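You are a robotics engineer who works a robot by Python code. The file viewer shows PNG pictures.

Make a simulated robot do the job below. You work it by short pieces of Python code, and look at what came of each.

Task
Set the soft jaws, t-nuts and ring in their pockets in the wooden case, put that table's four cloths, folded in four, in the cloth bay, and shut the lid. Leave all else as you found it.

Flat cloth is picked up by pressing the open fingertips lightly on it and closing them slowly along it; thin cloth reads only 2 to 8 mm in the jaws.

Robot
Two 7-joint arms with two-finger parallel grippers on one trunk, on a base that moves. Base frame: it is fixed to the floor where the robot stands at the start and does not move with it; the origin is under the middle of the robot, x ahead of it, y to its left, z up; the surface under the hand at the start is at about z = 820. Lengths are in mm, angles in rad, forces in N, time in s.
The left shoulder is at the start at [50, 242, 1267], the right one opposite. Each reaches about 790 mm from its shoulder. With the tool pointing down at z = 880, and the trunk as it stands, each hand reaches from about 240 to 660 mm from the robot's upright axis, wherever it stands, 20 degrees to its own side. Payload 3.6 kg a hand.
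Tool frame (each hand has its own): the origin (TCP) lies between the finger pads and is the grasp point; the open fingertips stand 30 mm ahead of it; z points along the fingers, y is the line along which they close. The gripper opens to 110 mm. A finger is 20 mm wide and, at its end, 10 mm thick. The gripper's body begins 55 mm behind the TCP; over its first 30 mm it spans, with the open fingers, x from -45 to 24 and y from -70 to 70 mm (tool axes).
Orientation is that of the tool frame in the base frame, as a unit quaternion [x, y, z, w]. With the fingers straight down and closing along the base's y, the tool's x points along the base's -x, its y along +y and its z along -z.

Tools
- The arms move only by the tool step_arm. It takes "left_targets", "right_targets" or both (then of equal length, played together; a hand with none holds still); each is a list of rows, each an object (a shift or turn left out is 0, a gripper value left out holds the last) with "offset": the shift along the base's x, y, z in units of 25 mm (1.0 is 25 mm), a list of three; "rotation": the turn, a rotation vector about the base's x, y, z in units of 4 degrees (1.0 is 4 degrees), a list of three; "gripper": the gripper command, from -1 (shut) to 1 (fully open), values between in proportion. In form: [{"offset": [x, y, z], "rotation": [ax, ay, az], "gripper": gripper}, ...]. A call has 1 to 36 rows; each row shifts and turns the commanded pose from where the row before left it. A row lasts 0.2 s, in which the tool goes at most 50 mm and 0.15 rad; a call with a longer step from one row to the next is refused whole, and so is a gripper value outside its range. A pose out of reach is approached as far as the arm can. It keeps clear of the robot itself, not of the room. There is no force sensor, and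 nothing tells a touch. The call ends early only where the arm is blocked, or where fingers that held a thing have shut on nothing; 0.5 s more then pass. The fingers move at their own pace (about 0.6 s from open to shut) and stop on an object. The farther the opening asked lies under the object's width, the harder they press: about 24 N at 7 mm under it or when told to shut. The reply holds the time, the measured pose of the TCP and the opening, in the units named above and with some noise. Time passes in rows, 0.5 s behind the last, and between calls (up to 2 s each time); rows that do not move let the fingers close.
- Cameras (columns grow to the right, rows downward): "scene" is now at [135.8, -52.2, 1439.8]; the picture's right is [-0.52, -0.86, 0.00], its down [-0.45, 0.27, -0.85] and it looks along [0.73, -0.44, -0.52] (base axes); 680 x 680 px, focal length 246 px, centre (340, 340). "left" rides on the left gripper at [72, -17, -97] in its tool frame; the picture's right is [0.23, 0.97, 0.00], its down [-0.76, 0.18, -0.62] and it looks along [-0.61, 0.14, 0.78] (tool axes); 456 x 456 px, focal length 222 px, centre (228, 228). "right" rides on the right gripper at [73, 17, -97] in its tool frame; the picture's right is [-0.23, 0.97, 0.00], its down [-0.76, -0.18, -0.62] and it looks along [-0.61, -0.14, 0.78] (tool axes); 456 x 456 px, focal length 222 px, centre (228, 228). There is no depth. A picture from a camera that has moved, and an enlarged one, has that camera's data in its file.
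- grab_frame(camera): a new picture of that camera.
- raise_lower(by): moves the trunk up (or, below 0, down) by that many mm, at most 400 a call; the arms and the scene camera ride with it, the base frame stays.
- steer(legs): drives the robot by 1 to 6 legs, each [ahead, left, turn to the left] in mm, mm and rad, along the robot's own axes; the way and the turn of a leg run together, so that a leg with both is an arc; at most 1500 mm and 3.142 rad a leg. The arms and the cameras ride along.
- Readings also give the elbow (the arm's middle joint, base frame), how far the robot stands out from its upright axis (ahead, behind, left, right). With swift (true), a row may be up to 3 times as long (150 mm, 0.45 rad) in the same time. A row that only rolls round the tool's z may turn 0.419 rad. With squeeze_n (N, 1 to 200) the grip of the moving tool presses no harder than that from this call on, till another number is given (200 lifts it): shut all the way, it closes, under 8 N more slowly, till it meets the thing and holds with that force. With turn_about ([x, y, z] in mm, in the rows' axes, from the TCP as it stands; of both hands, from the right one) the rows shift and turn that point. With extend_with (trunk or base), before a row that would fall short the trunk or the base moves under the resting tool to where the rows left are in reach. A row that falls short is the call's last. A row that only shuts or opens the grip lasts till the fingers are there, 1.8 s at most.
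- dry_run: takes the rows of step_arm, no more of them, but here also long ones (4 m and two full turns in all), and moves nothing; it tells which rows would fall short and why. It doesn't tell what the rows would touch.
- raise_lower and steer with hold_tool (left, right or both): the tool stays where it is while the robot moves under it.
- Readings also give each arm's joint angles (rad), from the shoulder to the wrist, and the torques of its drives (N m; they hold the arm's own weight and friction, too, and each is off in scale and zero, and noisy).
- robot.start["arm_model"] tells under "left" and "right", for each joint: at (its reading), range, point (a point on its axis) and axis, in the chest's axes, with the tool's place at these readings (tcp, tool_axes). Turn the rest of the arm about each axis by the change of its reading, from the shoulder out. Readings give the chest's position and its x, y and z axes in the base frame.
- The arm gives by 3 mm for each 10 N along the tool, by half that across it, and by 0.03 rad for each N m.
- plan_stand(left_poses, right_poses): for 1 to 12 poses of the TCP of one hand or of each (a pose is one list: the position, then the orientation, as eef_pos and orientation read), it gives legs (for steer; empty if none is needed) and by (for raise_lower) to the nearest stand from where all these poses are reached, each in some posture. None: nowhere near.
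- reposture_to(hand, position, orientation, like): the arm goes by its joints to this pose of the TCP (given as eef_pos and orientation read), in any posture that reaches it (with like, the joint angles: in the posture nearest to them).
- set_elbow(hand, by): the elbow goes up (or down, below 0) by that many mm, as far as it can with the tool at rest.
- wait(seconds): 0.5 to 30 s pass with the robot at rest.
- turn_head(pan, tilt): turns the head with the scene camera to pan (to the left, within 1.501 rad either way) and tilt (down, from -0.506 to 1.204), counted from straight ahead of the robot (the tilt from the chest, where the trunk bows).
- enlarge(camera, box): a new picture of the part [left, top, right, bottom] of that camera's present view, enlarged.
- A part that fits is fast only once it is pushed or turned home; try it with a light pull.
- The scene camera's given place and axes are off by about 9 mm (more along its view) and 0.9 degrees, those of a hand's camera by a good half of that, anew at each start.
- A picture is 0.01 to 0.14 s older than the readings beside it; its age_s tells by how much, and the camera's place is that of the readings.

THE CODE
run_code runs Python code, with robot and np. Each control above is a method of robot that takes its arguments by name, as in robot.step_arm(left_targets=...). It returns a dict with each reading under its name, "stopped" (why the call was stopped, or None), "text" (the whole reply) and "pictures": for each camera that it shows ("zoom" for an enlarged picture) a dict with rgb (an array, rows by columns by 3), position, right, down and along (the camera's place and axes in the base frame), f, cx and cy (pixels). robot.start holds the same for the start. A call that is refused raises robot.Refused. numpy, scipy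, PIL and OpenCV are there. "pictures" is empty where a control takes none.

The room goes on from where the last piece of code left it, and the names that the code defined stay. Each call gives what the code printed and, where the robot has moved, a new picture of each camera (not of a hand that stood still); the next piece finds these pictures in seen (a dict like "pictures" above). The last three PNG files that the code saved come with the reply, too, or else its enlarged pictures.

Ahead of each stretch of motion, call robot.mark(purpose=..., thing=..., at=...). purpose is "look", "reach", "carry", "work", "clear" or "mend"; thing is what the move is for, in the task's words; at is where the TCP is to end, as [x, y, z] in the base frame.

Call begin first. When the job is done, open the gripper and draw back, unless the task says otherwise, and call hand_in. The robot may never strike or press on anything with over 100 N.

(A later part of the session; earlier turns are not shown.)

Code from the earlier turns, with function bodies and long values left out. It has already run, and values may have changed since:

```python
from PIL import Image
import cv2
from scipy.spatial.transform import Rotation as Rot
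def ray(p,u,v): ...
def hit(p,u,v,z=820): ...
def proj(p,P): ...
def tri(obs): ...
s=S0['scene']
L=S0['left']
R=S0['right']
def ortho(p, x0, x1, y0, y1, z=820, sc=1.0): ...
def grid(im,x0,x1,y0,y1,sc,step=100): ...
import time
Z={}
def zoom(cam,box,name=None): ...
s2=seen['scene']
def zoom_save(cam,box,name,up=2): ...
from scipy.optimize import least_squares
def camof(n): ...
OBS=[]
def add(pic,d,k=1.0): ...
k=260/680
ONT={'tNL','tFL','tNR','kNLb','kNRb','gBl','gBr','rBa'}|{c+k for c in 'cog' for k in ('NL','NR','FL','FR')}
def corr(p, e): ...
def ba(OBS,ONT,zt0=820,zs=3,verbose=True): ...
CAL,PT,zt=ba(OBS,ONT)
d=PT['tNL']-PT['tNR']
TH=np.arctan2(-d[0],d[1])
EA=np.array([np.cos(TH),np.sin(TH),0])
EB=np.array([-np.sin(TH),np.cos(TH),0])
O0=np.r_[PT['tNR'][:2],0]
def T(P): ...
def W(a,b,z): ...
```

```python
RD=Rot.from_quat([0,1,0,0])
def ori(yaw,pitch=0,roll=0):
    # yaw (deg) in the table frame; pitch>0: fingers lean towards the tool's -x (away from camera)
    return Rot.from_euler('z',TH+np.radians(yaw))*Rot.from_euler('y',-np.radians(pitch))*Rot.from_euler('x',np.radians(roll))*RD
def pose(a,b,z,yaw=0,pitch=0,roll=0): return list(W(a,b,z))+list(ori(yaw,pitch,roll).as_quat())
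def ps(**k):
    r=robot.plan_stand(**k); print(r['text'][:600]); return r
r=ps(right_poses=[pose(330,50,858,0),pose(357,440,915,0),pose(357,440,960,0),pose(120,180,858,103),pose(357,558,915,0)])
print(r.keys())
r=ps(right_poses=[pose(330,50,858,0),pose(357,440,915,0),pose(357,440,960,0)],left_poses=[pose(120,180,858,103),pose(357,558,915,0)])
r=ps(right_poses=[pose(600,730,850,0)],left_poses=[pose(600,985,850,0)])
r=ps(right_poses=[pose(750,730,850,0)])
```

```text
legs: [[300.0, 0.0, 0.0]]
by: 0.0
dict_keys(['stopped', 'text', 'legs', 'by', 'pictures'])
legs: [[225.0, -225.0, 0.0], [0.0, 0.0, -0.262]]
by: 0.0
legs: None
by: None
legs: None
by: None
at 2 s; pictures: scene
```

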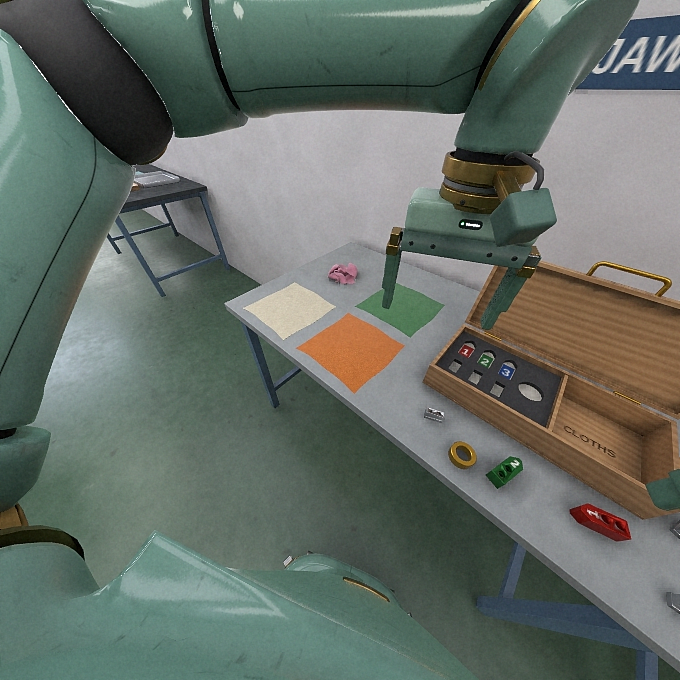

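```python
def stand_of(r,cur=(0,0,0)):
    if r['legs'] is None: return None
    x,y,h=cur
    for l in r['legs']:
        x+=l[0]*np.cos(h)-l[1]*np.sin(h);y+=l[0]*np.sin(h)+l[1]*np.cos(h);h+=l[2]
    return T([x,y,0])[:2],round(np.degrees(h-TH),1),r['by']
for a,b in [(400,450),(450,450),(500,450),(550,450),(600,450),(650,450),(500,730),(550,730),(580,730),(550,900)]:
    t0=time.time();r=robot.plan_stand(right_poses=[pose(a,b,850 if b>650 else 960,0)]);print(a,b,stand_of(r),round(time.time()-t0,1))
for a,b in [(500,980),(550,980),(600,980),(650,980),(550,1200)]:
    r=robot.plan_stand(left_poses=[pose(a,b,850,0)]);print('L',a,b,stand_of(r))
```

```text
400 450 (array([-197.5,  508. ]), np.float64(22.9), -100.0) 0.1
450 450 (array([-128.4,  537.2]), np.float64(22.9), 0.0) 0.2
500 450 (array([-128.4,  537.2]), np.float64(22.9), -100.0) 0.2
550 450 (array([-88.5, 635.5]), np.float64(22.9), -100.0) 0.2
600 450 (array([-128.4,  537.2]), np.float64(52.9), -100.0) 0.2
650 450 (array([-99.2, 468.1]), np.float64(82.9), -100.0) 0.2
500 730 (array([-117.6,  704.6]), np.float64(37.9), -100.0) 0.2
550 730 (array([-117.6,  704.6]), np.float64(52.9), -100.0) 0.2
580 730 (array([-117.6,  704.6]), np.float64(52.9), -100.0) 0.2
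550 900 (array([-106.9,  871.9]), np.float64(52.9), -100.0) 0.2
L 500 980 (array([-77.7, 802.8]), np.float64(-7.1), -100.0)
L 550 980 (array([-117.6,  704.6]), np.float64(-37.1), -100.0)
L 600 980 (array([-106.9,  871.9]), np.float64(-67.1), -100.0)
L 650 980 (array([-106.9,  871.9]), np.float64(-67.1), -100.0)
L 550 1200 (array([ -96.2, 1039.3]), np.float64(-37.1), -100.0)
at 2 s; pictures: scene
```

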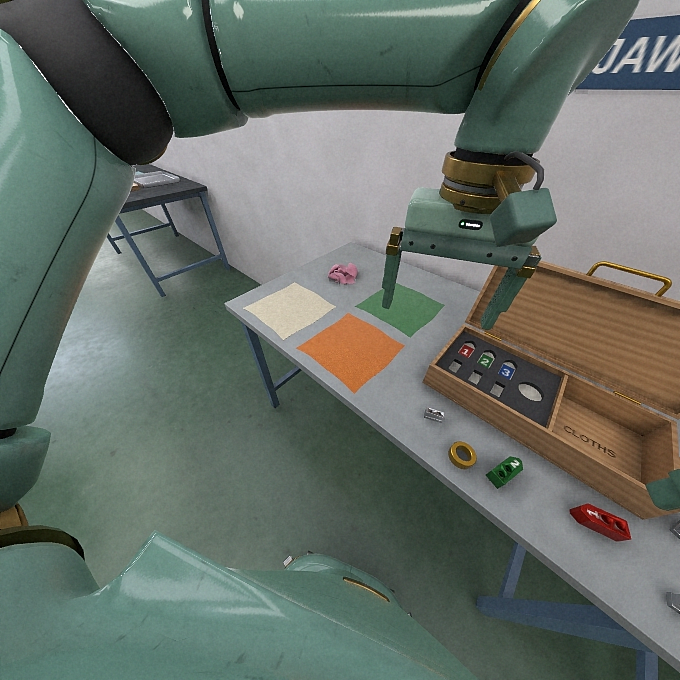

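```python
def C(p,cam=None,name=None): return corr(p,CAL[cam])
s2c=C(s2,'scene');sc_=C(s,'scene')
print('feet',T(hit(s2c,478,603,0)),T(hit(s2c,275,405,0)),T(hit(sc_,418,588,0)),T(hit(sc_,496,570,0)))
for z in (150,250,350): print('base front',z,hit(s2c,330,557,z),hit(s2c,400,600,z),hit(C(R,'right'),290,28,z))
AM=robot.start['arm_model']
def fk(side,q):
    m=AM[side];Rm=np.eye(3);t=np.zeros(3);pts=[];axs=[]
    for i in range(7):
        ax=np.array(m['axis'][i]);ax=ax/np.linalg.norm(ax);pt=np.array(m['point'][i])
        pts.append(Rm@pt+t);axs.append(Rm@ax)
        Ri=Rot.from_rotvec(ax*(q[i]-m['at'][i])).as_matrix()
        t=Rm@(pt-Ri@pt)+t;Rm=Rm@Ri
    return Rm@np.array(m['tcp'])+t,Rm@np.array(m['tool_axes']).T,np.array(pts),np.array(axs)
def chest_of(r): return np.array(r['chest position']),np.array(r['chest axes']).T
cp,cR=chest_of(robot.start)
for side in ('left','right'):
    p,Rm,pts,_=fk(side,robot.start[side+'_joint angles']);print(cp+cR@p,robot.start[side+'_eef_pos'],Rot.from_matrix(cR@Rm).as_quat().round(3), cp+cR@pts[3])
def ik(side,P,Rq,q0,cp,cR,it=60):
    q=np.array(q0,float);rg=np.array(AM[side]['range']);Pc=cR.T@(np.array(P)-cp);Rc=cR.T@Rq.as_matrix()
    for _ in range(it):
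        p,Rm,pts,axs=fk(side,q);e=np.r_[(Pc-p)/300,Rot.from_matrix(Rc@Rm.T).as_rotvec()]
        if np.linalg.norm(e)<1e-3: break
        J=np.r_[np.cross(axs,p-pts).T/300,axs.T]
        w=np.clip(np.minimum(q-rg[:,0],rg[:,1]-q)/.4,.02,1)
        dq=w*(J.T@np.linalg.solve((J*w)@J.T+1e-3*np.eye(6),e));dq*=min(1,.3/np.abs(dq).max())
        q=np.clip(q+dq,rg[:,0],rg[:,1])
    return q,np.linalg.norm(e[:3])*300,np.linalg.norm(e[3:])
def chest_at(a,b,hd=0,dz=0):
    Rz=Rot.from_euler('z',TH+np.radians(hd)).as_matrix();return W(a,b,0)+Rz@(cp+[0,0,dz]),Rz@cR
def chain(side,st,poses,q0=None):
    c,Rc=chest_at(*st);q=np.array(q0 if q0 is not None else robot.start[side+'_joint angles']);p,Rm,_,_=fk(side,q);p=c+Rc@p;Rq=Rot.from_matrix(Rc@Rm)
    for ps_ in poses:
        P=W(*ps_[:3]);R2=ori(*ps_[3:]);rv=(R2*Rq.inv()).as_rotvec()
        for f in np.linspace(.1,1,10): q,e,er=ik(side,p+(P-p)*f,Rot.from_rotvec(rv*f)*Rq,q,c,Rc,20)
        p,Rq=P,R2;print(side,ps_,np.round(q,2).tolist(),round(e,1),round(er,3),'elbow',T(c+Rc@fk(side,q)[2][3]))
st=(-160,440,0,0)
chain('right',st,[(120,180,950,50),(120,180,858,103),(200,400,980,50),(357,558,915,0),(60,60,950,-86),(357,440,915,0),(330,50,858,0),(225,50,850,-15),(260,440,910,0)])
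chain('left',st,[(100,350,950,-19),(100,350,858,-19),(357,500,915,0),(115,530,850,-70),(260,556,910,0),(70,444,850,0),(310,370,910,0)])
```

```text
feet [45.3 52.4  0. ] [  46.8 1358.     0. ] [37.7 33.6  0. ] [  37.  -338.4    0. ]
base front 150 [200.1  85.9 150. ] [ 174.  -191.6  150. ] [198.3 -18.3 150. ]
base front 250 [195.4  82.1 250. ] [ 171.3 -173.7  250. ] [200.1 -40.1 250. ]
base front 350 [190.7  78.3 350. ] [ 168.6 -155.7  350. ] [201.9 -62.  350. ]
[ 412.1    2.2 1263.3] [412.8, 2.1, 1262.4] [-0.  1. -0.  0.] [ 313.5  273.8 1434.2]
[ 295.9 -288.6 1196.2] [296.4, -289.2, 1195.9] [0. 1. 0. 0.] [ 126.5 -524.2 1379.4]
right (120, 180, 950, 50) [1.87, 1.07, -2.38, 2.43, 1.5, -1.29, 0.92] 0.0 0.0 elbow [  59.5  -65.  1282. ]
right (120, 180, 858, 103) [1.6, 0.93, -2.42, 2.23, 1.19, -1.09, 0.04] 0.2 0.0 elbow [  91.7  -39.4 1234.7]
right (200, 400, 980, 50) [1.86, 0.24, -2.11, 1.96, 1.91, -1.23, 1.14] 0.0 0.0 elbow [ 196.   149.1 1314.5]
right (357, 558, 915, 0) [1.32, -0.4, -1.57, 0.34, 1.79, -1.58, 1.3] 43.3 0.063 elbow [ 150.5  347.  1176.5]
right (60, 60, 950, -86) [1.32, 1.73, -1.85, 2.47, 1.49, -1.37, 2.72] 0.2 0.001 elbow [-133.4 -114.2 1266.9]
right (357, 440, 915, 0) [1.34, 0.04, -1.61, 1.04, 1.82, -1.64, 1.52] 0.2 0.0 elbow [ 187.5  214.2 1169.9]
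right (330, 50, 858, 0) [1.16, 0.91, -1.52, 1.3, 1.75, -1.37, 0.81] 0.0 0.0 elbow [  79.1  -30.9 1167.8]
right (225, 50, 850, -15) [1.07, 1.18, -1.59, 1.74, 1.58, -1.26, 1.27] 0.2 0.0 elbow [  11.4  -79.2 1186.8]
right (260, 440, 910, 0) [1.28, 0.19, -1.64, 1.54, 1.73, -1.71, 1.9] 0.0 0.0 elbow [ 179.9  166.7 1152.3]
left (100, 350, 950, -19) [1.65, -0.18, -1.98, 1.83, -2.08, 1.39, -1.83] 0.0 0.0 elbow [ 192.3  599.4 1254.2]
left (100, 350, 858, -19) [1.45, -0.22, -2.14, 1.65, -2.2, 1.27, -1.82] 0.1 0.0 elbow [ 179.6  588.7 1191. ]
left (357, 500, 915, 0) [1.6, 0.16, -2.07, 1.21, -1.79, 1.27, -2.46] 0.0 0.0 elbow [ 201.2  705.4 1236.7]
left (115, 530, 850, -70) [1.6, 0.23, -2.39, 2.08, -2.4, 1.06, -2.58] 0.0 0.0 elbow [ 197.2  732.3 1230.1]
left (260, 556, 910, 0) [1.66, 0.43, -2.13, 1.77, -2.02, 1.2, -2.1] 0.0 0.0 elbow [ 183.9  789.9 1252.6]
left (70, 444, 850, 0) [1.4, 0.05, -2.18, 2.0, -2.49, 1.35, -1.38] 0.0 0.0 elbow [ 188.5  672.8 1171.8]
left (310, 370, 910, 0) [1.51, -0.15, -1.98, 1.05, -1.89, 1.38, -2.32] 0.0 0.0 elbow [ 189.8  608.6 1211.6]
at 2 s; pictures: none, as the robot has not moved
```

```python
for st in [(-160,500,0,0),(-160,470,10,0),(-160,490,10,0),(-160,470,20,0)]:
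    print(st)
    chain('right',st,[(120,180,950,50),(120,180,858,103),(200,400,980,50),(355,558,915,0),(355,440,915,0),(340,50,858,0),(340,50,958,0)])
```

```text
(-160, 500, 0, 0)
right (120, 180, 950, 50) [1.95, 1.32, -2.45, 2.39, 1.54, -1.33, 0.63] 0.0 0.0 elbow [ -13.   -39.7 1273.7]
right (120, 180, 858, 103) [1.66, 1.13, -2.47, 2.19, 1.22, -1.03, -0.23] 0.2 0.0 elbow [  39.3  -16.3 1244.8]
right (200, 400, 980, 50) [1.92, 0.4, -2.21, 2.08, 1.85, -1.16, 1.06] 0.0 0.0 elbow [ 180.9  159.2 1329.6]
right (355, 558, 915, 0) [1.56, -0.24, -2.15, 0.79, 2.28, -1.32, 1.34] 0.1 0.0 elbow [ 184.7  355.5 1222.8]
right (355, 440, 915, 0) [1.69, 0.11, -2.22, 1.22, 2.17, -1.15, 1.33] 0.2 0.0 elbow [ 203.2  247.5 1259.1]
right (340, 50, 858, 0) [1.53, 0.85, -2.21, 1.1, 2.15, -1.04, 0.45] 0.0 0.0 elbow [ 109.6   39.1 1223. ]
right (340, 50, 958, 0) [1.81, 0.97, -2.25, 1.32, 2.17, -1.26, 0.6] 0.1 0.0 elbow [  84.8   13.  1279.8]
(-160, 470, 10, 0)
right (120, 180, 950, 50) [1.98, 1.58, -2.52, 2.51, 1.46, -1.46, 0.78] 8.4 0.022 elbow [   7.   -62.9 1249.6]
right (120, 180, 858, 103) [1.63, 1.29, -2.54, 2.31, 1.05, -1.07, -0.02] 0.0 0.0 elbow [  82.6  -32.5 1241. ]
right (200, 400, 980, 50) [2.02, 0.44, -2.34, 2.19, 1.78, -1.04, 1.22] 0.0 0.0 elbow [ 226.1  176.6 1352.2]
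right (355, 558, 915, 0) [1.66, -0.08, -2.26, 1.01, 2.31, -1.18, 1.47] 0.0 0.0 elbow [ 227.3  342.2 1249.8]
right (355, 440, 915, 0) [1.77, 0.24, -2.34, 1.41, 2.14, -1.02, 1.46] 0.0 0.0 elbow [ 244.3  240.8 1283.5]
right (340, 50, 858, 0) [1.68, 1.09, -2.42, 1.37, 2.04, -0.9, 0.59] 0.0 0.0 elbow [ 137.5    5.3 1250.1]
right (340, 50, 958, 0) [2.01, 1.25, -2.44, 1.57, 2.04, -1.24, 0.75] 0.1 0.0 elbow [  97.4  -24.3 1287.6]
(-160, 490, 10, 0)
right (120, 180, 950, 50) [2.04, 1.71, -2.54, 2.51, 1.5, -1.53, 0.66] 0.6 0.002 elbow [ -30.2  -48.6 1234.9]
right (120, 180, 858, 103) [1.66, 1.38, -2.56, 2.3, 1.07, -1.05, -0.14] 0.0 0.0 elbow [  58.8  -24.6 1243.5]
right (200, 400, 980, 50) [2.1, 0.44, -2.45, 2.23, 1.75, -0.93, 1.18] 0.0 0.0 elbow [ 219.   193.3 1371.8]
right (355, 558, 915, 0) [1.72, -0.06, -2.37, 1.1, 2.37, -1.08, 1.42] 0.0 0.0 elbow [ 230.6  353.7 1268.2]
right (355, 440, 915, 0) [1.83, 0.25, -2.44, 1.45, 2.18, -0.93, 1.4] 0.3 0.0 elbow [ 243.1  256.1 1298.6]
right (340, 50, 858, 0) [1.71, 1.09, -2.49, 1.32, 2.12, -0.87, 0.49] 0.0 0.0 elbow [ 137.5   25.1 1253.4]
right (340, 50, 958, 0) [2.06, 1.25, -2.51, 1.52, 2.08, -1.22, 0.67] 0.1 0.0 elbow [  94.4   -5.9 1290.8]
(-160, 470, 20, 0)
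right (120, 180, 950, 50) [2.17, 2.24, -2.57, 2.51, 1.54, -1.91, 0.62] 34.2 0.103 elbow [ -81.3  -28.8 1157.2]
right (120, 180, 858, 103) [1.57, 1.59, -2.57, 2.38, 0.92, -1.07, -0.03] 0.0 0.0 elbow [  82.4  -31.3 1242.3]
right (200, 400, 980, 50) [2.13, 0.58, -2.52, 2.35, 1.64, -0.97, 1.38] 0.0 0.0 elbow [ 259.8  198.3 1368.8]
right (355, 558, 915, 0) [1.8, 0.11, -2.43, 1.3, 2.3, -0.97, 1.54] 0.0 0.0 elbow [ 268.3  352.8 1289.9]
right (355, 440, 915, 0) [1.89, 0.43, -2.5, 1.63, 2.05, -0.87, 1.56] 0.0 0.0 elbow [ 279.9  251.5 1311.5]
right (340, 50, 858, 0) [1.82, 1.39, -2.55, 1.5, 1.92, -0.88, 0.63] 0.0 0.0 elbow [ 144.    -0.2 1255.1]
right (340, 50, 958, 0) [2.3, 1.68, -2.53, 1.69, 1.9, -1.5, 0.85] 0.0 0.0 elbow [  77.7  -32.7 1238.5]
at 2 s; pictures: none, as the robot has not moved
```

```python
LAST=robot.start
def upd(r):
    global LAST
    if 'left_eef_pos' in r: LAST=r
    return r
def leg_to(a,b,hd):
    x,y,h=LAST['robot x, y, heading'];P=W(a,b,0);dth=TH+np.radians(hd)-h
    d=np.array([[np.cos(h),np.sin(h)],[-np.sin(h),np.cos(h)]])@(P[:2]-[x,y])
    if abs(dth)>1e-3:
        V=np.array([[np.sin(dth),-(1-np.cos(dth))],[1-np.cos(dth),np.sin(dth)]])/dth;d=np.linalg.solve(V,d)
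    return [float(d[0]),float(d[1]),float(dth)]
def cur(side,r=None):
    r=r or LAST;return np.array(r[side+'_eef_pos'],float),Rot.from_quat(r[side+'_orientation'])
def ypr(Rq):
    e=(Rq*RD.inv()).as_euler('ZYX');return np.array([(np.degrees(e[0]-TH)+180)%360-180,-np.degrees(e[1]),np.degrees(e[2])])
def st(r=None):
    r=r or LAST
    x,y,h=r['robot x, y, heading'];print('t',r['clock'],'stopped',r['stopped'],'| base',T([x,y,0])[:2],round(np.degrees(h-TH),1),'chest z',r['chest position'][2])
    for sd in ('left','right'):
        P,Rq=cur(sd,r);print(' ',sd,T(P),'ypr',ypr(Rq),'w',r[sd+'_grip_width'],'q',np.round(r[sd+'_joint angles'],2).tolist(),'elb',T(r[sd+'_elbow']),'tq',np.round(r[sd+'_joint torques'],1).tolist())
lg=leg_to(-165,490,5);print(lg)
robot.mark(purpose='reach',thing='soft jaws',at=list(W(120,180,858)))
r=upd(robot.steer(legs=[lg]));st()
r=upd(robot.turn_head(pan=-0.25,tilt=0.95));st()
```

```text
[251.86345604548742, 17.03050342066663, -0.3063758852075131]
t 5.1 stopped None | base [-163.2  498.3] 5.5 chest z 1268.7
  left [ 245.4  539.2 1262.5] ypr [ 5.8 -0.   0.1] w 110.0 q [2.23, 0.19, -1.7, 1.54, -1.63, 1.93, -2.45] elb [ 122.   800.3 1433.9] tq [17.5, 2.6, 7.0, -2.5, 0.1, -0.1, -0.2]
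  right [ 157.   238.7 1195.9] ypr [4.8 0.2 0.1] w 110.0 q [2.78, 1.19, -2.32, 2.39, 2.64, -1.87, 1.64] elb [   9.8  -11.2 1380.2] tq [6.8, -7.5, 5.7, -2.5, 0.0, 0.1, 0.0]
t 6.5 stopped None | base [-163.4  498.2] 5.5 chest z 1268.6
  left [ 245.6  539.  1262.4] ypr [ 5.8 -0.   0.1] w 110.0 q [2.23, 0.2, -1.7, 1.54, -1.63, 1.93, -2.45] elb [ 122.   800.3 1433.9] tq [17.7, 2.1, 7.1, -3.0, 0.1, -0.1, -0.3]
  right [ 157.2  238.4 1195.7] ypr [5.  0.2 0.1] w 110.0 q [2.78, 1.19, -2.32, 2.39, 2.64, -1.87, 1.64] elb [   9.8  -11.2 1380.2] tq [7.0, -7.5, 5.7, -2.4, 0.0, 0.0, 0.0]
at 7 s; pictures: scene, right, left
```

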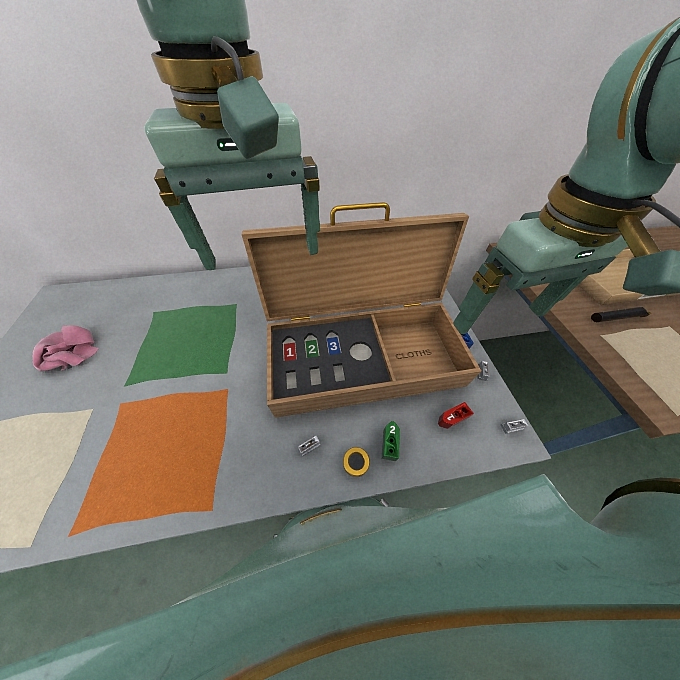

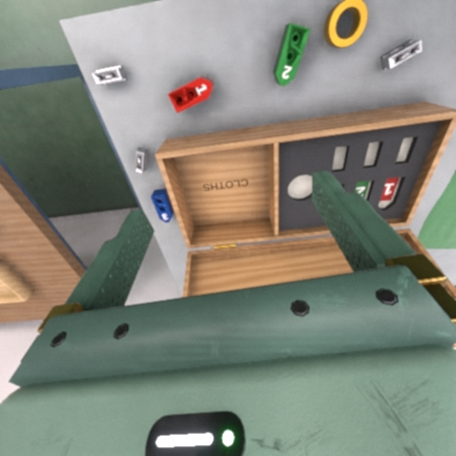

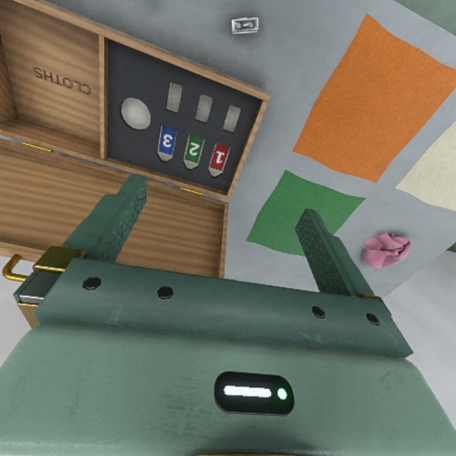

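```python
Z['s3']=seen['scene'];Z['l3']=seen['left'];Z['r3']=seen['right']
zoom_save('left',[150,75,260,185],'l3_pock')
zoom_save('right',[80,40,230,190],'r3_a')
p=zoom('scene',[262,305,402,445],'s3_pock'); Image.fromarray(p['rgb']).resize((1360,1360),Image.BICUBIC).save('s3_pock.png')
```

```text
at 7 s; pictures: l3_pock.png, r3_a.png, s3_pock.png
```

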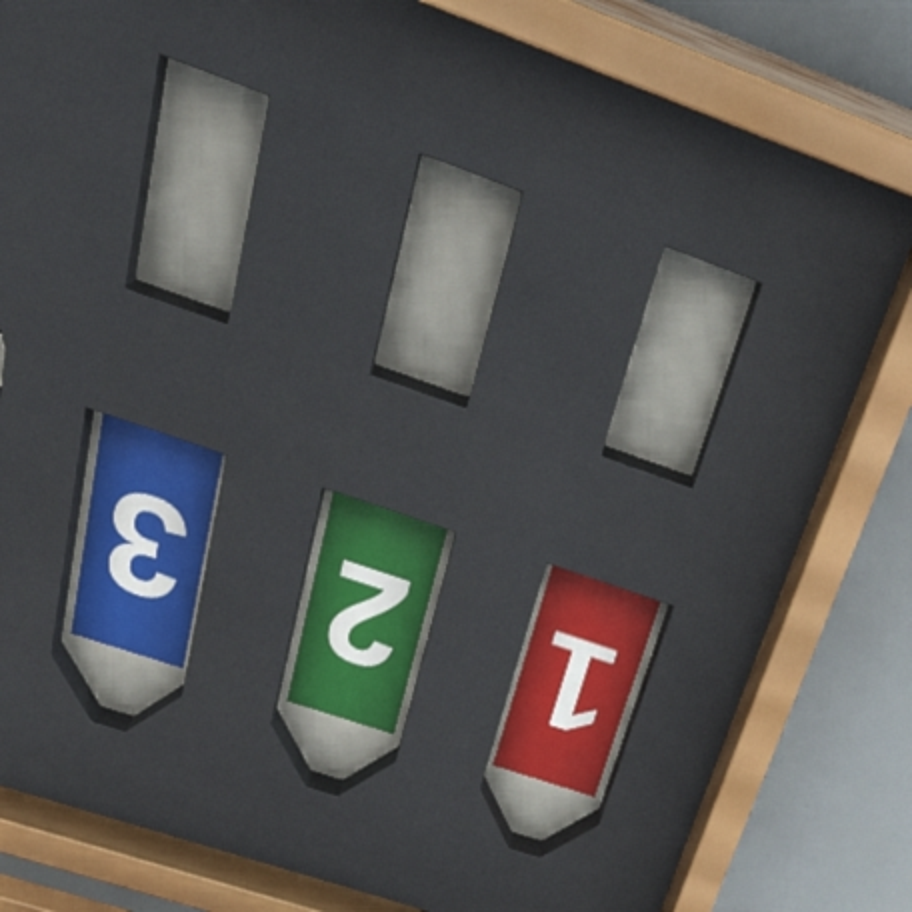

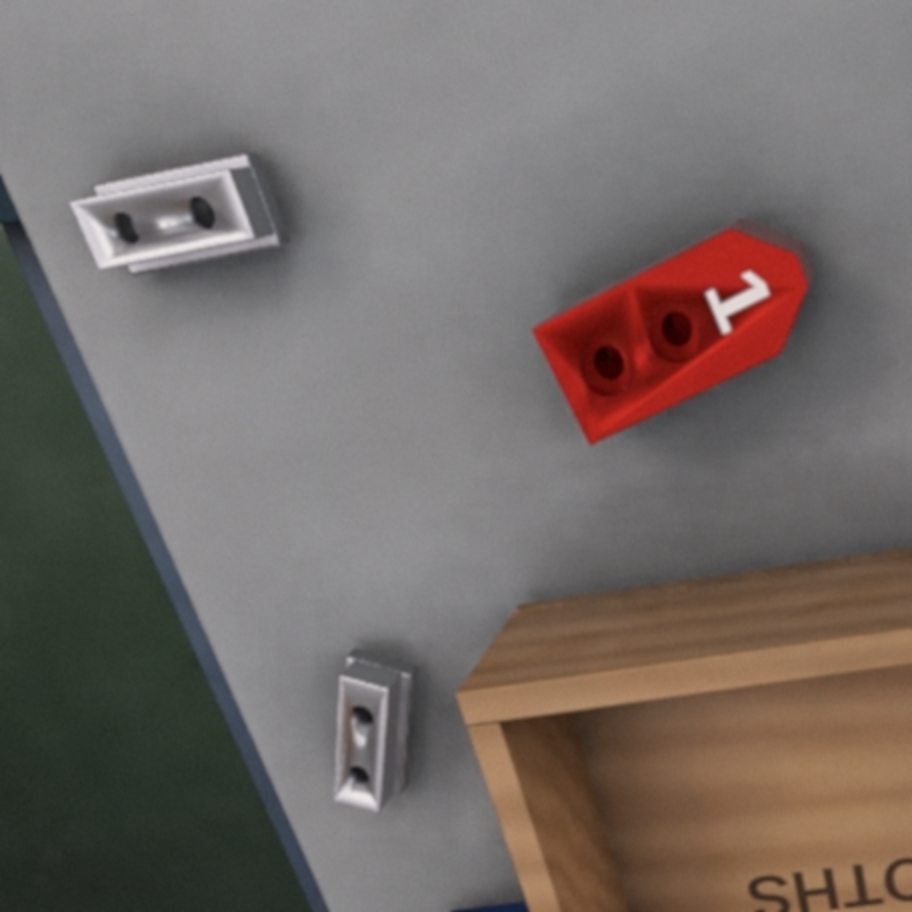

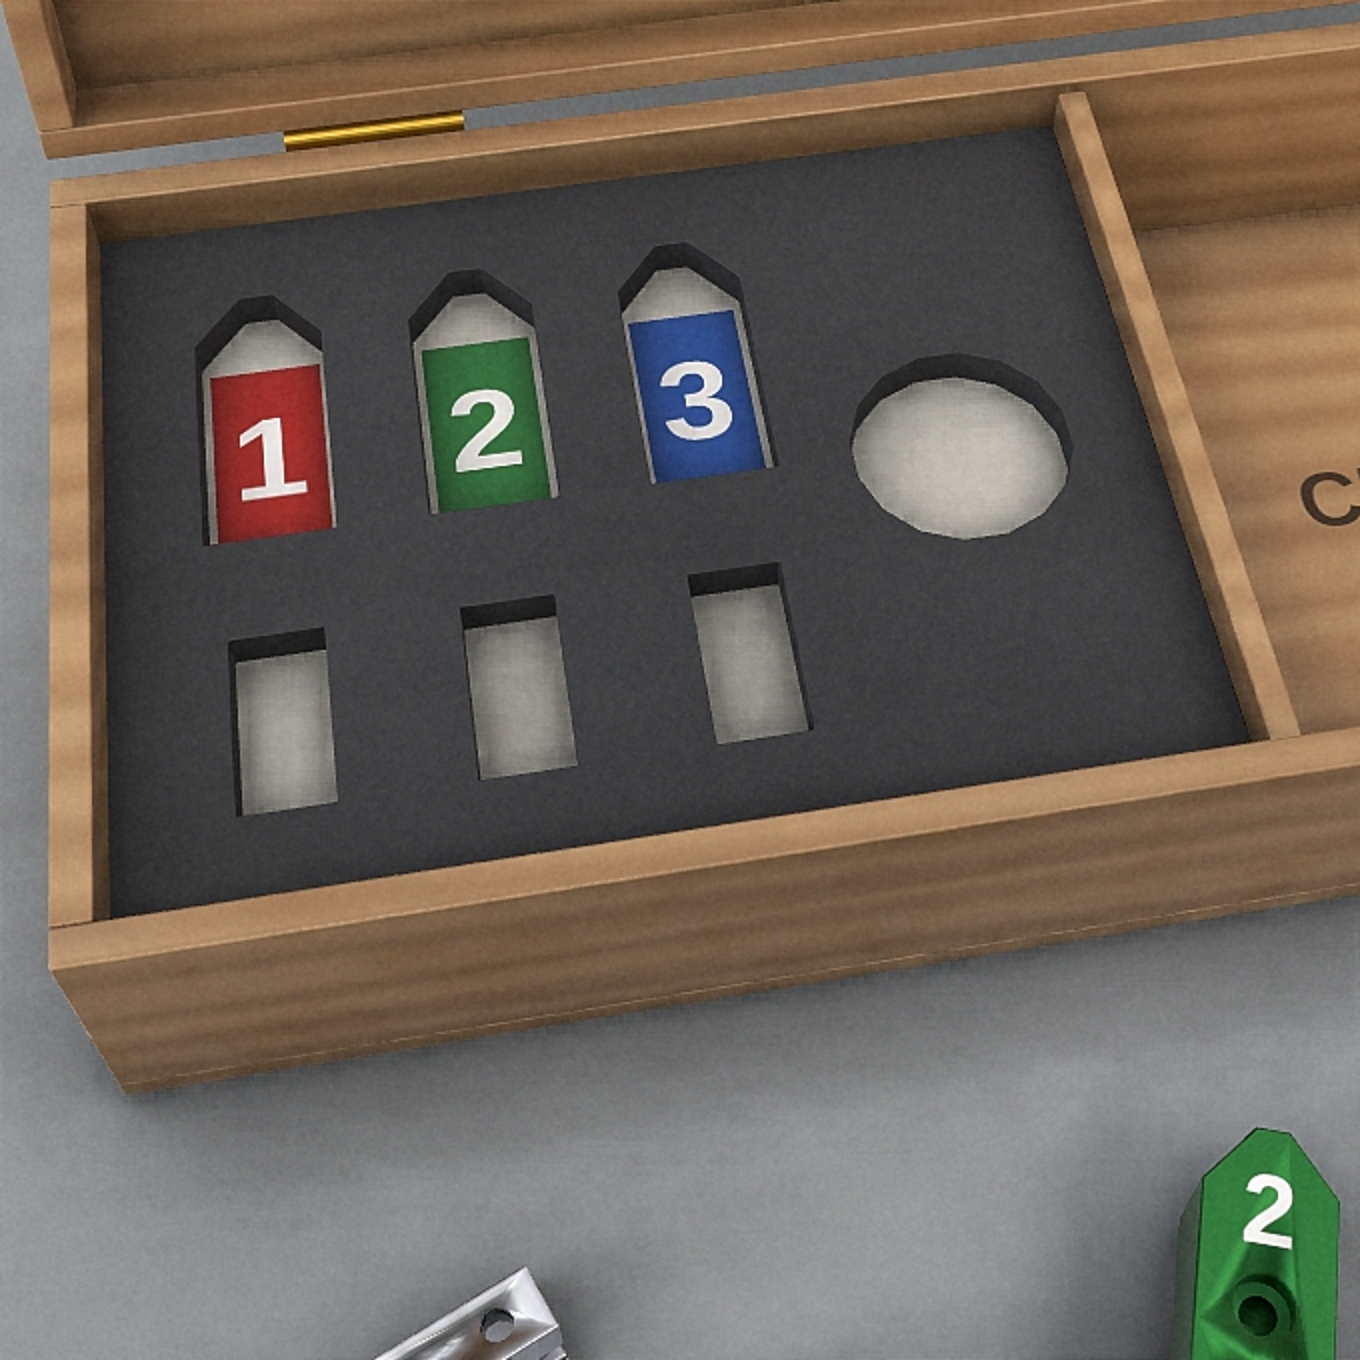

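```python
zoom_save('right',[270,0,430,160],'r3_b')
zoom_save('right',[115,135,215,235],'r3_blue')
p=zoom('scene',[420,320,560,460],'s3_a'); Image.fromarray(p['rgb']).resize((1360,1360),Image.BICUBIC).save('s3_a.png')
```

```text
at 7 s; pictures: r3_b.png, r3_blue.png, s3_a.png
```

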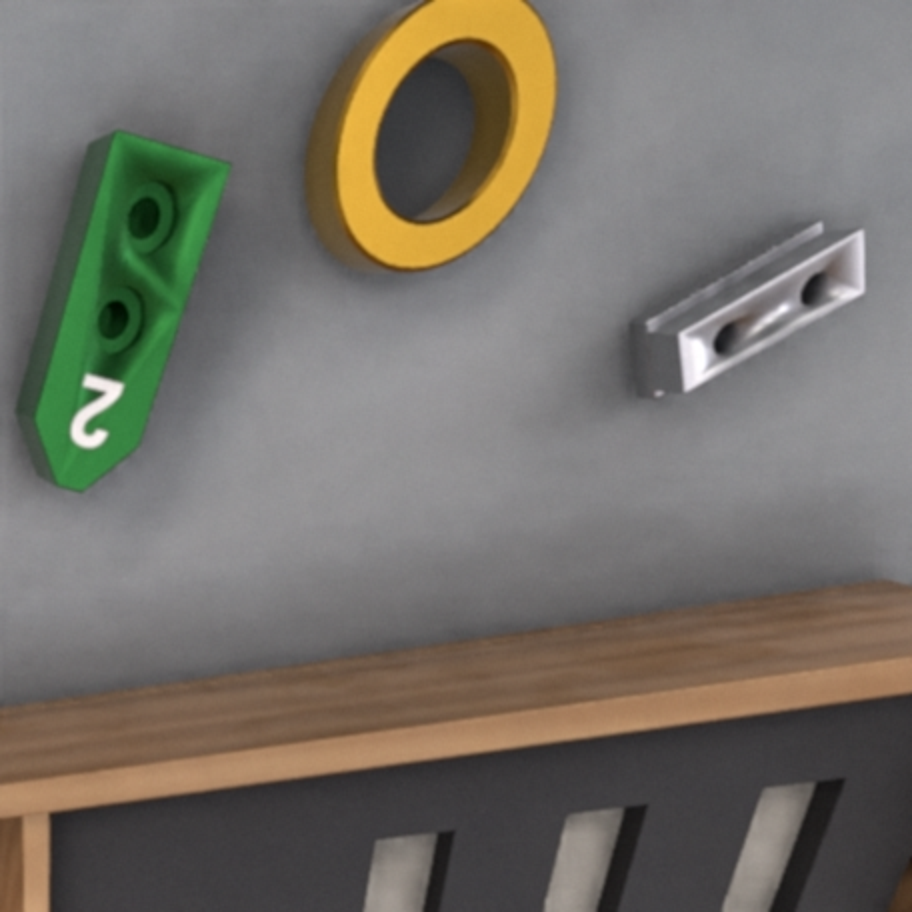

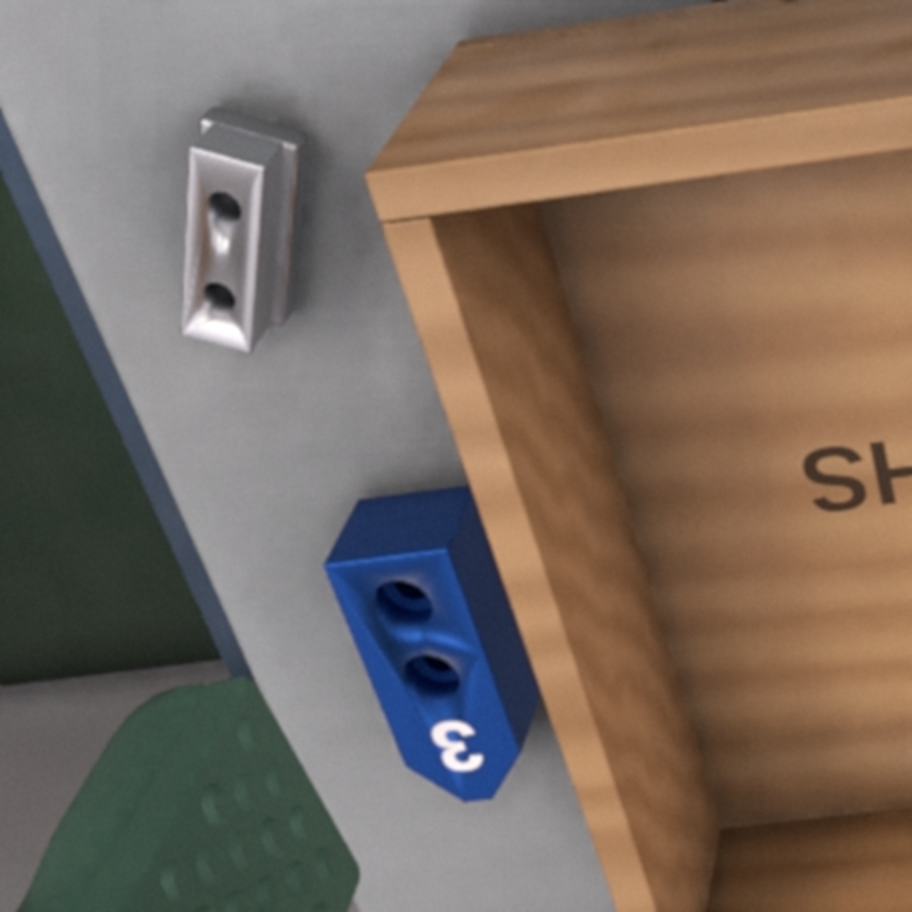

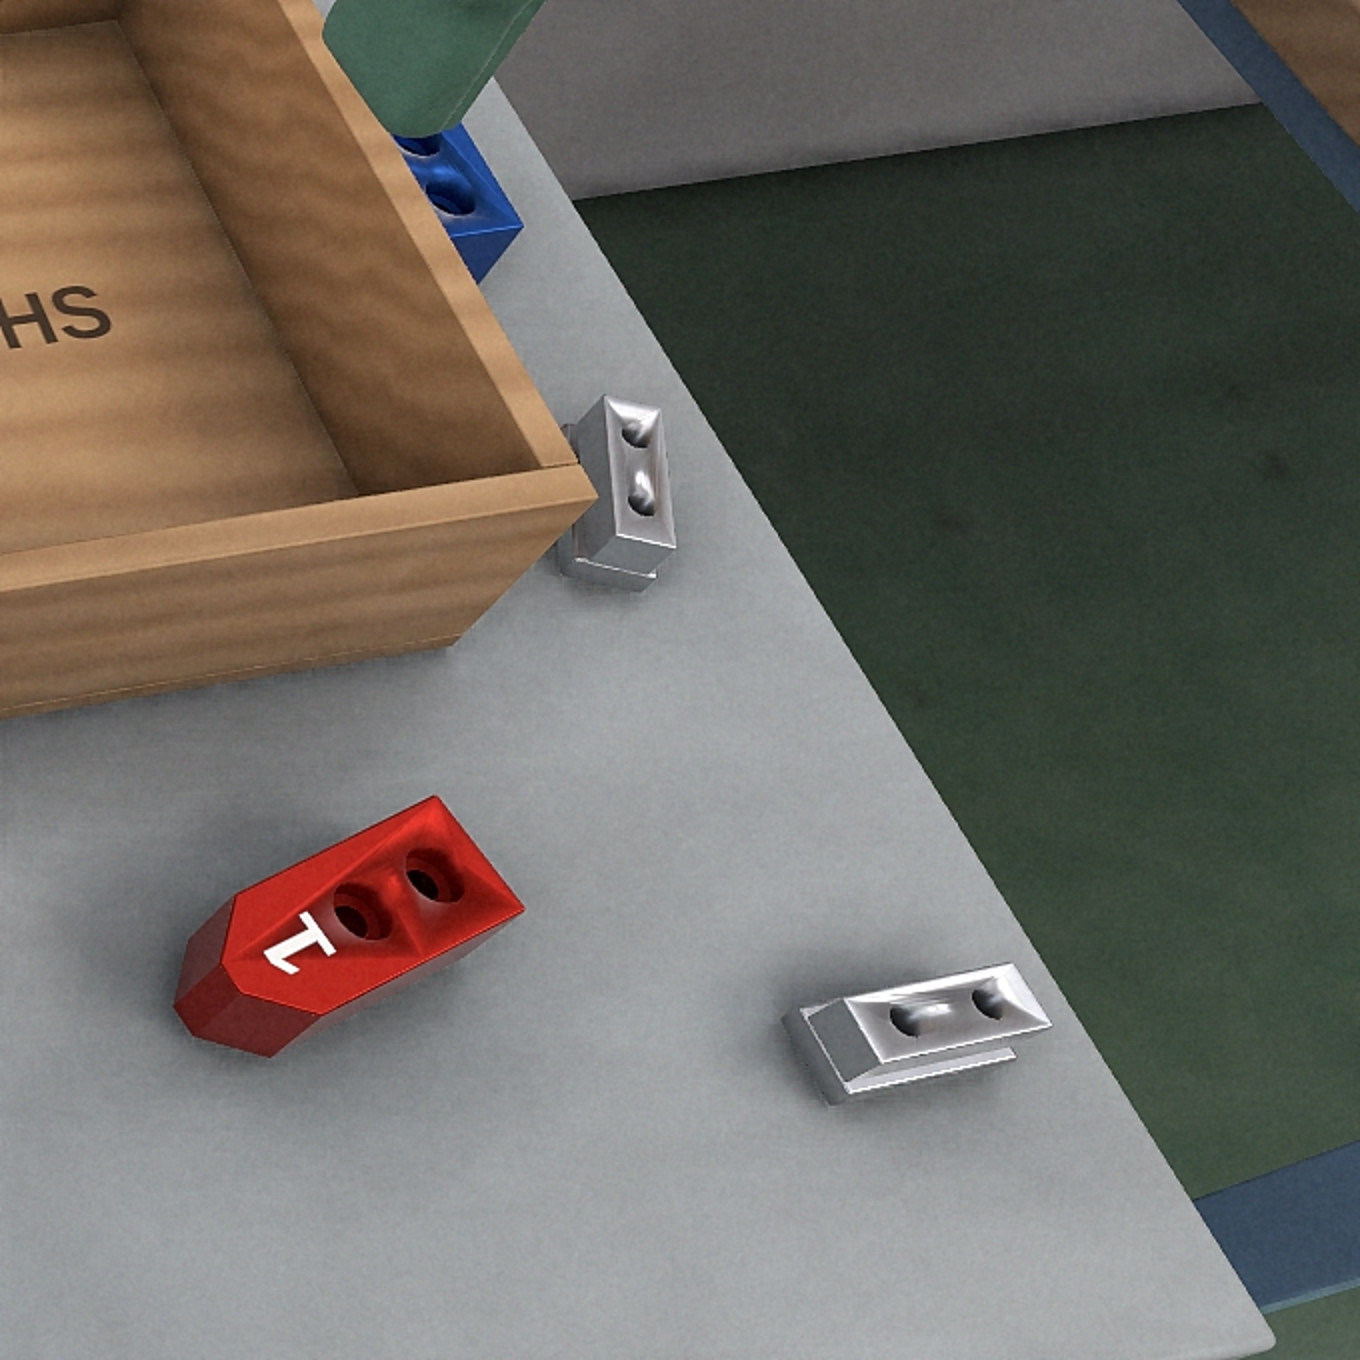

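```python
OBS=[o for o in OBS if not (o[0] in('l_parts1','r_parts1','s2_case') and o[1][0] in 'gt') and o[1] not in('n1a','n1b','n2a','n2b') and not(o[0]=='s2_case' and o[1]=='kFLt')]
add('s3_pock',dict(j1NL=(203,546),j1NR=(337,527),j1SL=(195,348),j1SR=(322,331),j1PL=(242,299),j1PR=(273,295),j2NL=(429,515),j2NR=(559,496),j2SL=(409,320),j2SR=(532,304),j2PL=(447,272),j2PR=(478,269),j3NL=(650,484),j3NR=(777,466),j3SL=(618,292),j3SR=(740,277),j3PL=(656,245),j3PR=(684,242),t1FL=(228,641),t1FR=(325,627),t1NR=(338,802),t1NL=(236,817),t2FL=(460,607),t2FR=(555,594),t2NR=(578,766),t2NL=(479,781),t3FL=(687,575),t3FR=(780,562),t3NR=(814,729),t3NL=(717,744),f1FL=(236,661),f1FR=(327,649),f2FL=(463,628),f2FR=(556,616),f3FL=(690,596),f3FR=(779,584),kNLt=(49,968),kNLb=(124,1093),kFLt=(51,182),dFL=(1058,95),dFR=(1085,92),dNL=(1270,739),dNR=(1299,735),gNl=(1256,1127),gNr=(1291,1133),gSl=(1203,1178),gSr=(1340,1202)),2)
add('l3_pock',dict(t3NR=(160,53),t3NL=(269,96),t3FL=(229,324),t3FR=(125,286),f3FL=(230,312),f3FR=(136,277),t2NR=(419,153),t2NL=(524,192),t2FL=(468,407),t2FR=(371,373),f2FL=(469,397),f2FR=(375,363),t1NR=(664,247),t1NL=(762,283),t1FL=(693,487),t1FR=(602,455),f1FL=(693,475),f1FR=(605,445),j3NR=(86,407),j3NL=(225,454),j3SL=(183,697),j3SR=(53,652),j3PL=(126,731),j3PR=(96,720),j2NR=(322,487),j2NL=(455,532),j2SL=(398,759),j2SR=(274,717),j2PL=(340,795),j2PR=(311,785),j1NR=(548,563),j1NL=(673,605),j1SL=(600,822),j1SR=(482,783),j1PL=(540,857),j1PR=(513,847)),2)
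add('r3_a',dict(rTa=(533,330),rTb=(591,444),rSl=(734,228),rSr=(782,352),rNl=(798,256),rNr=(808,287),n2NR=(71,203),n2FR=(100,268),n2FL=(254,236),n2NL=(229,170),n3NR=(340,675),n3NL=(391,686),n3FL=(378,811),n3FR=(335,798),kNRb=(519,606),kNRt=(457,695)),2)
add('r3_blue',dict(n3NR=(190,147),n3NL=(265,166),n3FL=(250,352),n3FR=(182,333),kNRb=(458,43),kNRt=(365,174),bTr=(325,566),bTl=(447,549),bSl=(518,752),bNl=(493,797),bNr=(465,802),bSr=(407,765),bBr=(360,500)),2)
add('r3_b',dict(gTr=(117,131),gTl=(231,164),gSl=(139,446),gNl=(81,492),gNr=(57,485),gSr=(34,418),n1NL=(864,229),n1FL=(865,292),n1FR=(686,392),n1NR=(679,333),dNL=(50,814),dNR=(22,817),t3NR=(374,839),t3NL=(456,830),t2NR=(568,813),t2NL=(648,804),t1NR=(765,787),t1NL=(846,777)),2)
add('s3_a',dict(rTb=(436,796),rTa=(525,909),rSl=(320,1014),rNl=(240,993),rNr=(222,963),rSr=(234,897),rbSl=(273,1057),rbNl=(194,1035),rbNr=(174,1005),n2FL=(843,998),n2FR=(1013,963),n2NR=(1053,1025),n2NL=(880,1064),n3FL=(605,395),n3FR=(662,408),n3NR=(676,547),n3NL=(616,535),kNRt=(598,496),kNRb=(452,646),bTr=(524,226),tNR=(1278,1343)),2)
add('s_parts1',dict(n1FL=(54,331),n1NL=(62,362),n1NR=(165,307),n1FR=(155,280),gSl=(499,236),gNl=(531,211),gNr=(547,213),gSr=(568,247)))
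add('s_parts2',dict(n2FL=(427,459),n2FR=(517,441),n2NR=(536,473),n2NL=(443,488),n3FL=(317,182),n3FR=(347,187),n3NR=(351,249),n3NL=(317,244),rSl=(151,454),rNl=(113,448),rNr=(102,433),rSr=(114,400)))
add('s3',dict(oNL=(69,535),oNR=(212,511),oFR=(228,390),oFL=(120,403),gNL=(125,385),gNR=(228,373),gFR=(237,304),gFL=(154,311),cFR=(93,409)))
add('l3',dict(oNR=(367,13),oFR=(293,151),oFL=(376,181),gNR=(286,170),gNL=(365,198),gFR=(247,239),cFR=(396,188)))
ONT|={'rbSl','rbNl','rbNr','bBr'}
def group(n):
    if n in ONT: return 'table'
    if n[0] in 'tj' and n[1] in '123': return 'foam'
    if n[0]=='f' and n[1] in '123': return 'floor'
    if n[0]=='d' or (n[0]=='k' and n[-1]=='t'): return 'rim'
    if n[0]=='n': return 'nut'
    if n[0] in 'rgb': return 'jaw'
GZ=dict(table=820,foam=880,floor=866,rim=899,nut=844,jaw=852)
import re
def shot(pic):
    m=re.match(r'([a-zA-Z])(\d*)',pic);return m.group(1).lower()+(m.group(2) or '1')
STAND=lambda sh: 0 if int(sh[1:])<3 else 1
from scipy.sparse import lil_matrix
def ba2(OBS,prior=None,verbose=True):
    names=sorted({o[1] for o in OBS});shots=sorted({shot(o[0]) for o in OBS});gs=list(GZ);cams=['scene','left','right']
    first={}
    for o in OBS: first.setdefault(o[1],o)
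    X0=np.array([hit(corr(Z[first[n][0]],CAL[camof(first[n][0])]),*first[n][2:],GZ[group(n)])[:2] for n in names])
    gi=np.array([gs.index(group(n)) for n in names]);pics=sorted({o[0] for o in OBS})
    idx={k:np.array([names.index(o[1]) for o in OBS if o[0]==k]) for k in pics};uv={k:np.array([o[2:] for o in OBS if o[0]==k]) for k in pics}
    n0=18+3+len(gs);n1=n0+6*len(shots);sc6=np.array([1,1,1,.001,.001,.001])
    def cam(x,k):
        sh=shot(k);e=x[6*cams.index(camof(k)):][:6]+x[n0+6*shots.index(sh):][:6];q=corr(Z[k],e*sc6)
        if STAND(sh)==0:
            Rz=Rot.from_euler('z',x[20]*.001).as_matrix();q['position']=Rz@q['position']+[x[18],x[19],0]
            for a in('right','down','along'): q[a]=Rz@q[a]
        return q
    def pts(x): return np.c_[x[n1:].reshape(-1,2),x[21:n0][gi]]
    def res(x):
        X=pts(x);r=[((proj(cam(x,k),X[idx[k]])-uv[k])/max(.7*Z[k]['f']/900,.5)).ravel() for k in pics]
        r+=[x[:6]/[5,5,8,10,10,10],x[6:12]/[3,3,3,6,6,6],x[12:18]/[3,3,3,6,6,6],x[18:21]/[8,8,10],[(x[21]-820)/3]]
        for i,sh in enumerate(shots): r.append(x[n0+6*i:][:6]/([.7,.7,.7,1,1,1] if sh[0]=='s' else [2,2,2,4,4,4]))
        return np.concatenate(r)
    so=least_squares(res,np.r_[np.concatenate([CAL[c]/sc6 for c in cams]),0,0,0,[GZ[g] for g in gs],np.zeros(6*len(shots)),X0.ravel()],loss='soft_l1',f_scale=2)
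    x=so.x;X=pts(x)
    if verbose:
        print(x[:18].reshape(3,6),'stand',x[18:21],dict(zip(gs,x[21:n0].round(1))))
        for i,sh in enumerate(shots): print(sh,x[n0+6*i:][:6])
        for k in pics:
            e=(proj(cam(x,k),X[idx[k]])-uv[k]);bad=[(names[j],e[i].round(1).tolist()) for i,j in enumerate(idx[k]) if np.abs(e[i]).max()>3*max(.7*Z[k]['f']/900,.5)]
            print(k,round(e.std(),2),bad)
    return {c:x[6*i:6*i+6]*sc6 for i,c in enumerate(cams)},dict(zip(names,X)),dict(zip(gs,x[21:n0])),{sh:x[n0+6*i:][:6]*sc6 for i,sh in enumerate(shots)}
CAL,PT,GZ,SH=ba2(OBS)
for n,P in PT.items(): print(n,T(P)[:2],end='; ')
```

```text
[[ -5.6 -17.2  -2.5   5.9  17.1   3.1]
 [  0.7  -1.8 -10.3   7.    4.5   6.4]
 [  0.5  -4.2  -1.3  10.4   7.8  -6.4]] stand [-1.7  0.8 -1.5] {'table': np.float64(816.2), 'foam': np.float64(882.6), 'floor': np.float64(871.8), 'rim': np.float64(898.7), 'nut': np.float64(840.6), 'jaw': np.float64(850.6)}
l1 [ 0.3  0.2 -1.1  2.4  1.3  0.5]
l3 [-0.  -1.  -1.4  0.3  0.6  2.1]
r1 [-0.7  0.2 -0.6  3.4  4.  -0.7]
r3 [ 1.  -2.   0.1  0.4 -0.7 -1.9]
s1 [-0.4 -0.1 -0.1  0.2 -0.1 -0.3]
s2 [0.3 0.5 0.3 0.9 0.1 0.6]
s3 [ 0.  -0.6 -0.2 -1.1  0.1 -0.2]
l3 0.73 []
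l3_pock 0.33 []
l_case 0.64 []
l_cloths 0.31 []
r3_a 0.33 []
r3_b 0.44 [('dNR', [1.8, 0.4])]
r3_blue 0.32 []
r_case 0.82 [('t2FR', [-1.8, 0.3]), ('t1FR', [-2.0, -0.1]), ('j2NL', [2.0, -0.3]), ('j1NL', [1.8, -1.0]), ('gTl', [0.7, 2.1])]
r_parts2 0.4 []
s 0.33 []
s2_case 0.85 [('dFL', [1.2, -1.6]), ('dNR', [0.3, 1.9])]
s2_cloths 0.46 []
s3 0.59 [('oNL', [-0.5, 1.5])]
s3_a 0.64 []
s3_pock 0.66 [('kNLt', [-0.9, -3.2])]
s_parts1 0.84 []
s_parts2 1.21 []
s_pock 0.69 []
bBr [307.5  44.4]; bNl [382.2  64.6]; bNr [382.8  56.6]; bSl [368.7  75.6]; bSr [368.8  45.1]; bTl [306.8  76.1]; bTr [307.1  44.7]; cFL [ 296.6 1311.1]; cFR [ 293.9 1051.5]; cNL [  34.1 1320.1]; cNR [  30.1 1058.8]; dFL [415.6 323.4]; dFR [416.8 316.1]; dNL [209.3 322.9]; dNR [209.4 315.3]; f1FL [285.2 569.8]; f1FR [285.3 546.5]; f2FL [285.4 511.2]; f2FR [285.2 487.2]; f3FL [285.2 451.5]; f3FR [284.9 428.6]; gBl [ 66.4 377.3]; gBr [ 55.7 346.9]; gFL [612.6 990.2]; gFR [603.8 728.6]; gNL [347.2 996.6]; gNR [342.4 735.7]; gNl [133.3 340. ]; gNr [130.7 332.8]; gSl [124.  356.3]; gSr [113.4 326.3]; gTl [ 65.7 376.8]; gTr [ 55.4 347.3]; j1NL [314.6 574.6]; j1NR [314.5 540.4]; j1PL [393.2 561.8]; j1PR [392.9 553.5]; j1SL [377.9 574.9]; j1SR [377.5 540.4]; j2NL [314.6 516.1]; j2NR [314.5 482. ]; j2PL [393.  504.2]; j2PR [392.7 495.8]; j2SL [377.9 516.6]; j2SR [377.1 482.2]; j3NL [314.4 457.6]; j3NR [314.4 424. ]; j3PL [393.2 445.1]; j3PR [392.8 437. ]; j3SL [378.8 458.1]; j3SR [377.8 423.6]; kFLt [429.6 610.4]; kFRt [428.4 105.3]; kNLb [198.7 610. ]; kNLt [200.6 610.7]; kNRb [199.1 105.5]; kNRt [199.4 105.3]; n1FL [116.4 557.1]; n1FR [133.4 514.6]; n1NL [102.1 551.7]; n1NR [119.1 508.7]; n2FL [87.  71.3]; n2FR [88.2 25.2]; n2NL [71.9 71.1]; n2NR [73.  24.9]; n3FL [254.2  42.5]; n3FR [247.5  28.7]; n3NL [212.3  62.6];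 n3NR [206.3  47.5]; oFL [297.5 989.2]; oFR [293.7 729.4]; oNL [ 34.  996.7]; oNR [ 29.5 736.1]; rBa [118.1 143.5]; rNl [110.7 219.9]; rNr [118.2 221.5]; rSl [102.6 203.8]; rSr [132.7 211.3]; rTa [118.1 143.3]; rTb [148.3 151.2]; rbNl [110.6 218.7]; rbNr [118.4 220.7]; rbSl [102.3 201.6]; t1FL [285.1 569.6]; t1FR [285.2 545.8]; t1NL [237.  569.7]; t1NR [236.9 545.5]; t2FL [285.3 511.3]; t2FR [285.  487.3]; t2NL [236.8 511.3]; t2NR [236.7 487.1]; t3FL [285.2 452.7]; t3FR [284.8 428.6]; t3NL [236.8 452.7]; t3NR [236.7 428.5]; tFL [ 798.3 1395.9]; tNL [   0.3 1399.1]; tNR [ 1.4 -2.3];
at 7 s; pictures: none, as the robot has not moved
```

```python
def toolpt(side,p,r=None):
    P,Rq=cur(side,r);return P+Rq.apply(p)
def draw(p,segs,up=2,col=(255,0,255)):
    im=np.array(Image.fromarray(p['rgb']).resize((p['rgb'].shape[1]*up,p['rgb'].shape[0]*up),Image.BICUBIC))
    for sg in segs:
        c=col
        if isinstance(sg,tuple): sg,c=sg
        uv=proj(p,np.array(sg))*up-.5
        cv2.polylines(im,[np.round(uv*16).astype(np.int32)],False,c,1,cv2.LINE_AA,4)
    return im
def fingers(side,w=None,r=None):
    w=(w or (r or LAST)[side+'_grip_width'])/2;out=[]
    for sg in(-1,1): out.append([toolpt(side,[x,sg*w,z],r) for x,z in[(10,-40),(10,30),(-10,30),(-10,-40)]])
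    return out
ims=[]
for side,boxes in(('right',[[70,190,190,310],[300,160,420,280]]),('left',[[50,160,170,280],[270,190,390,310]])):
    row=[]
    for i,b in enumerate(boxes):
        p=zoom(side,b,f'{side[0]}3_f{i}');a=draw(C(p,side),fingers(side),1);q=dict(p);q['rgb']=a
        row.append(draw(q,fingers(side),1,(255,255,0)))
    ims.append(np.hstack(row))
Image.fromarray(np.vstack(ims)).resize((1368,1368),Image.BICUBIC).save('f.png')
```

```text
at 7 s; pictures: f.png
```

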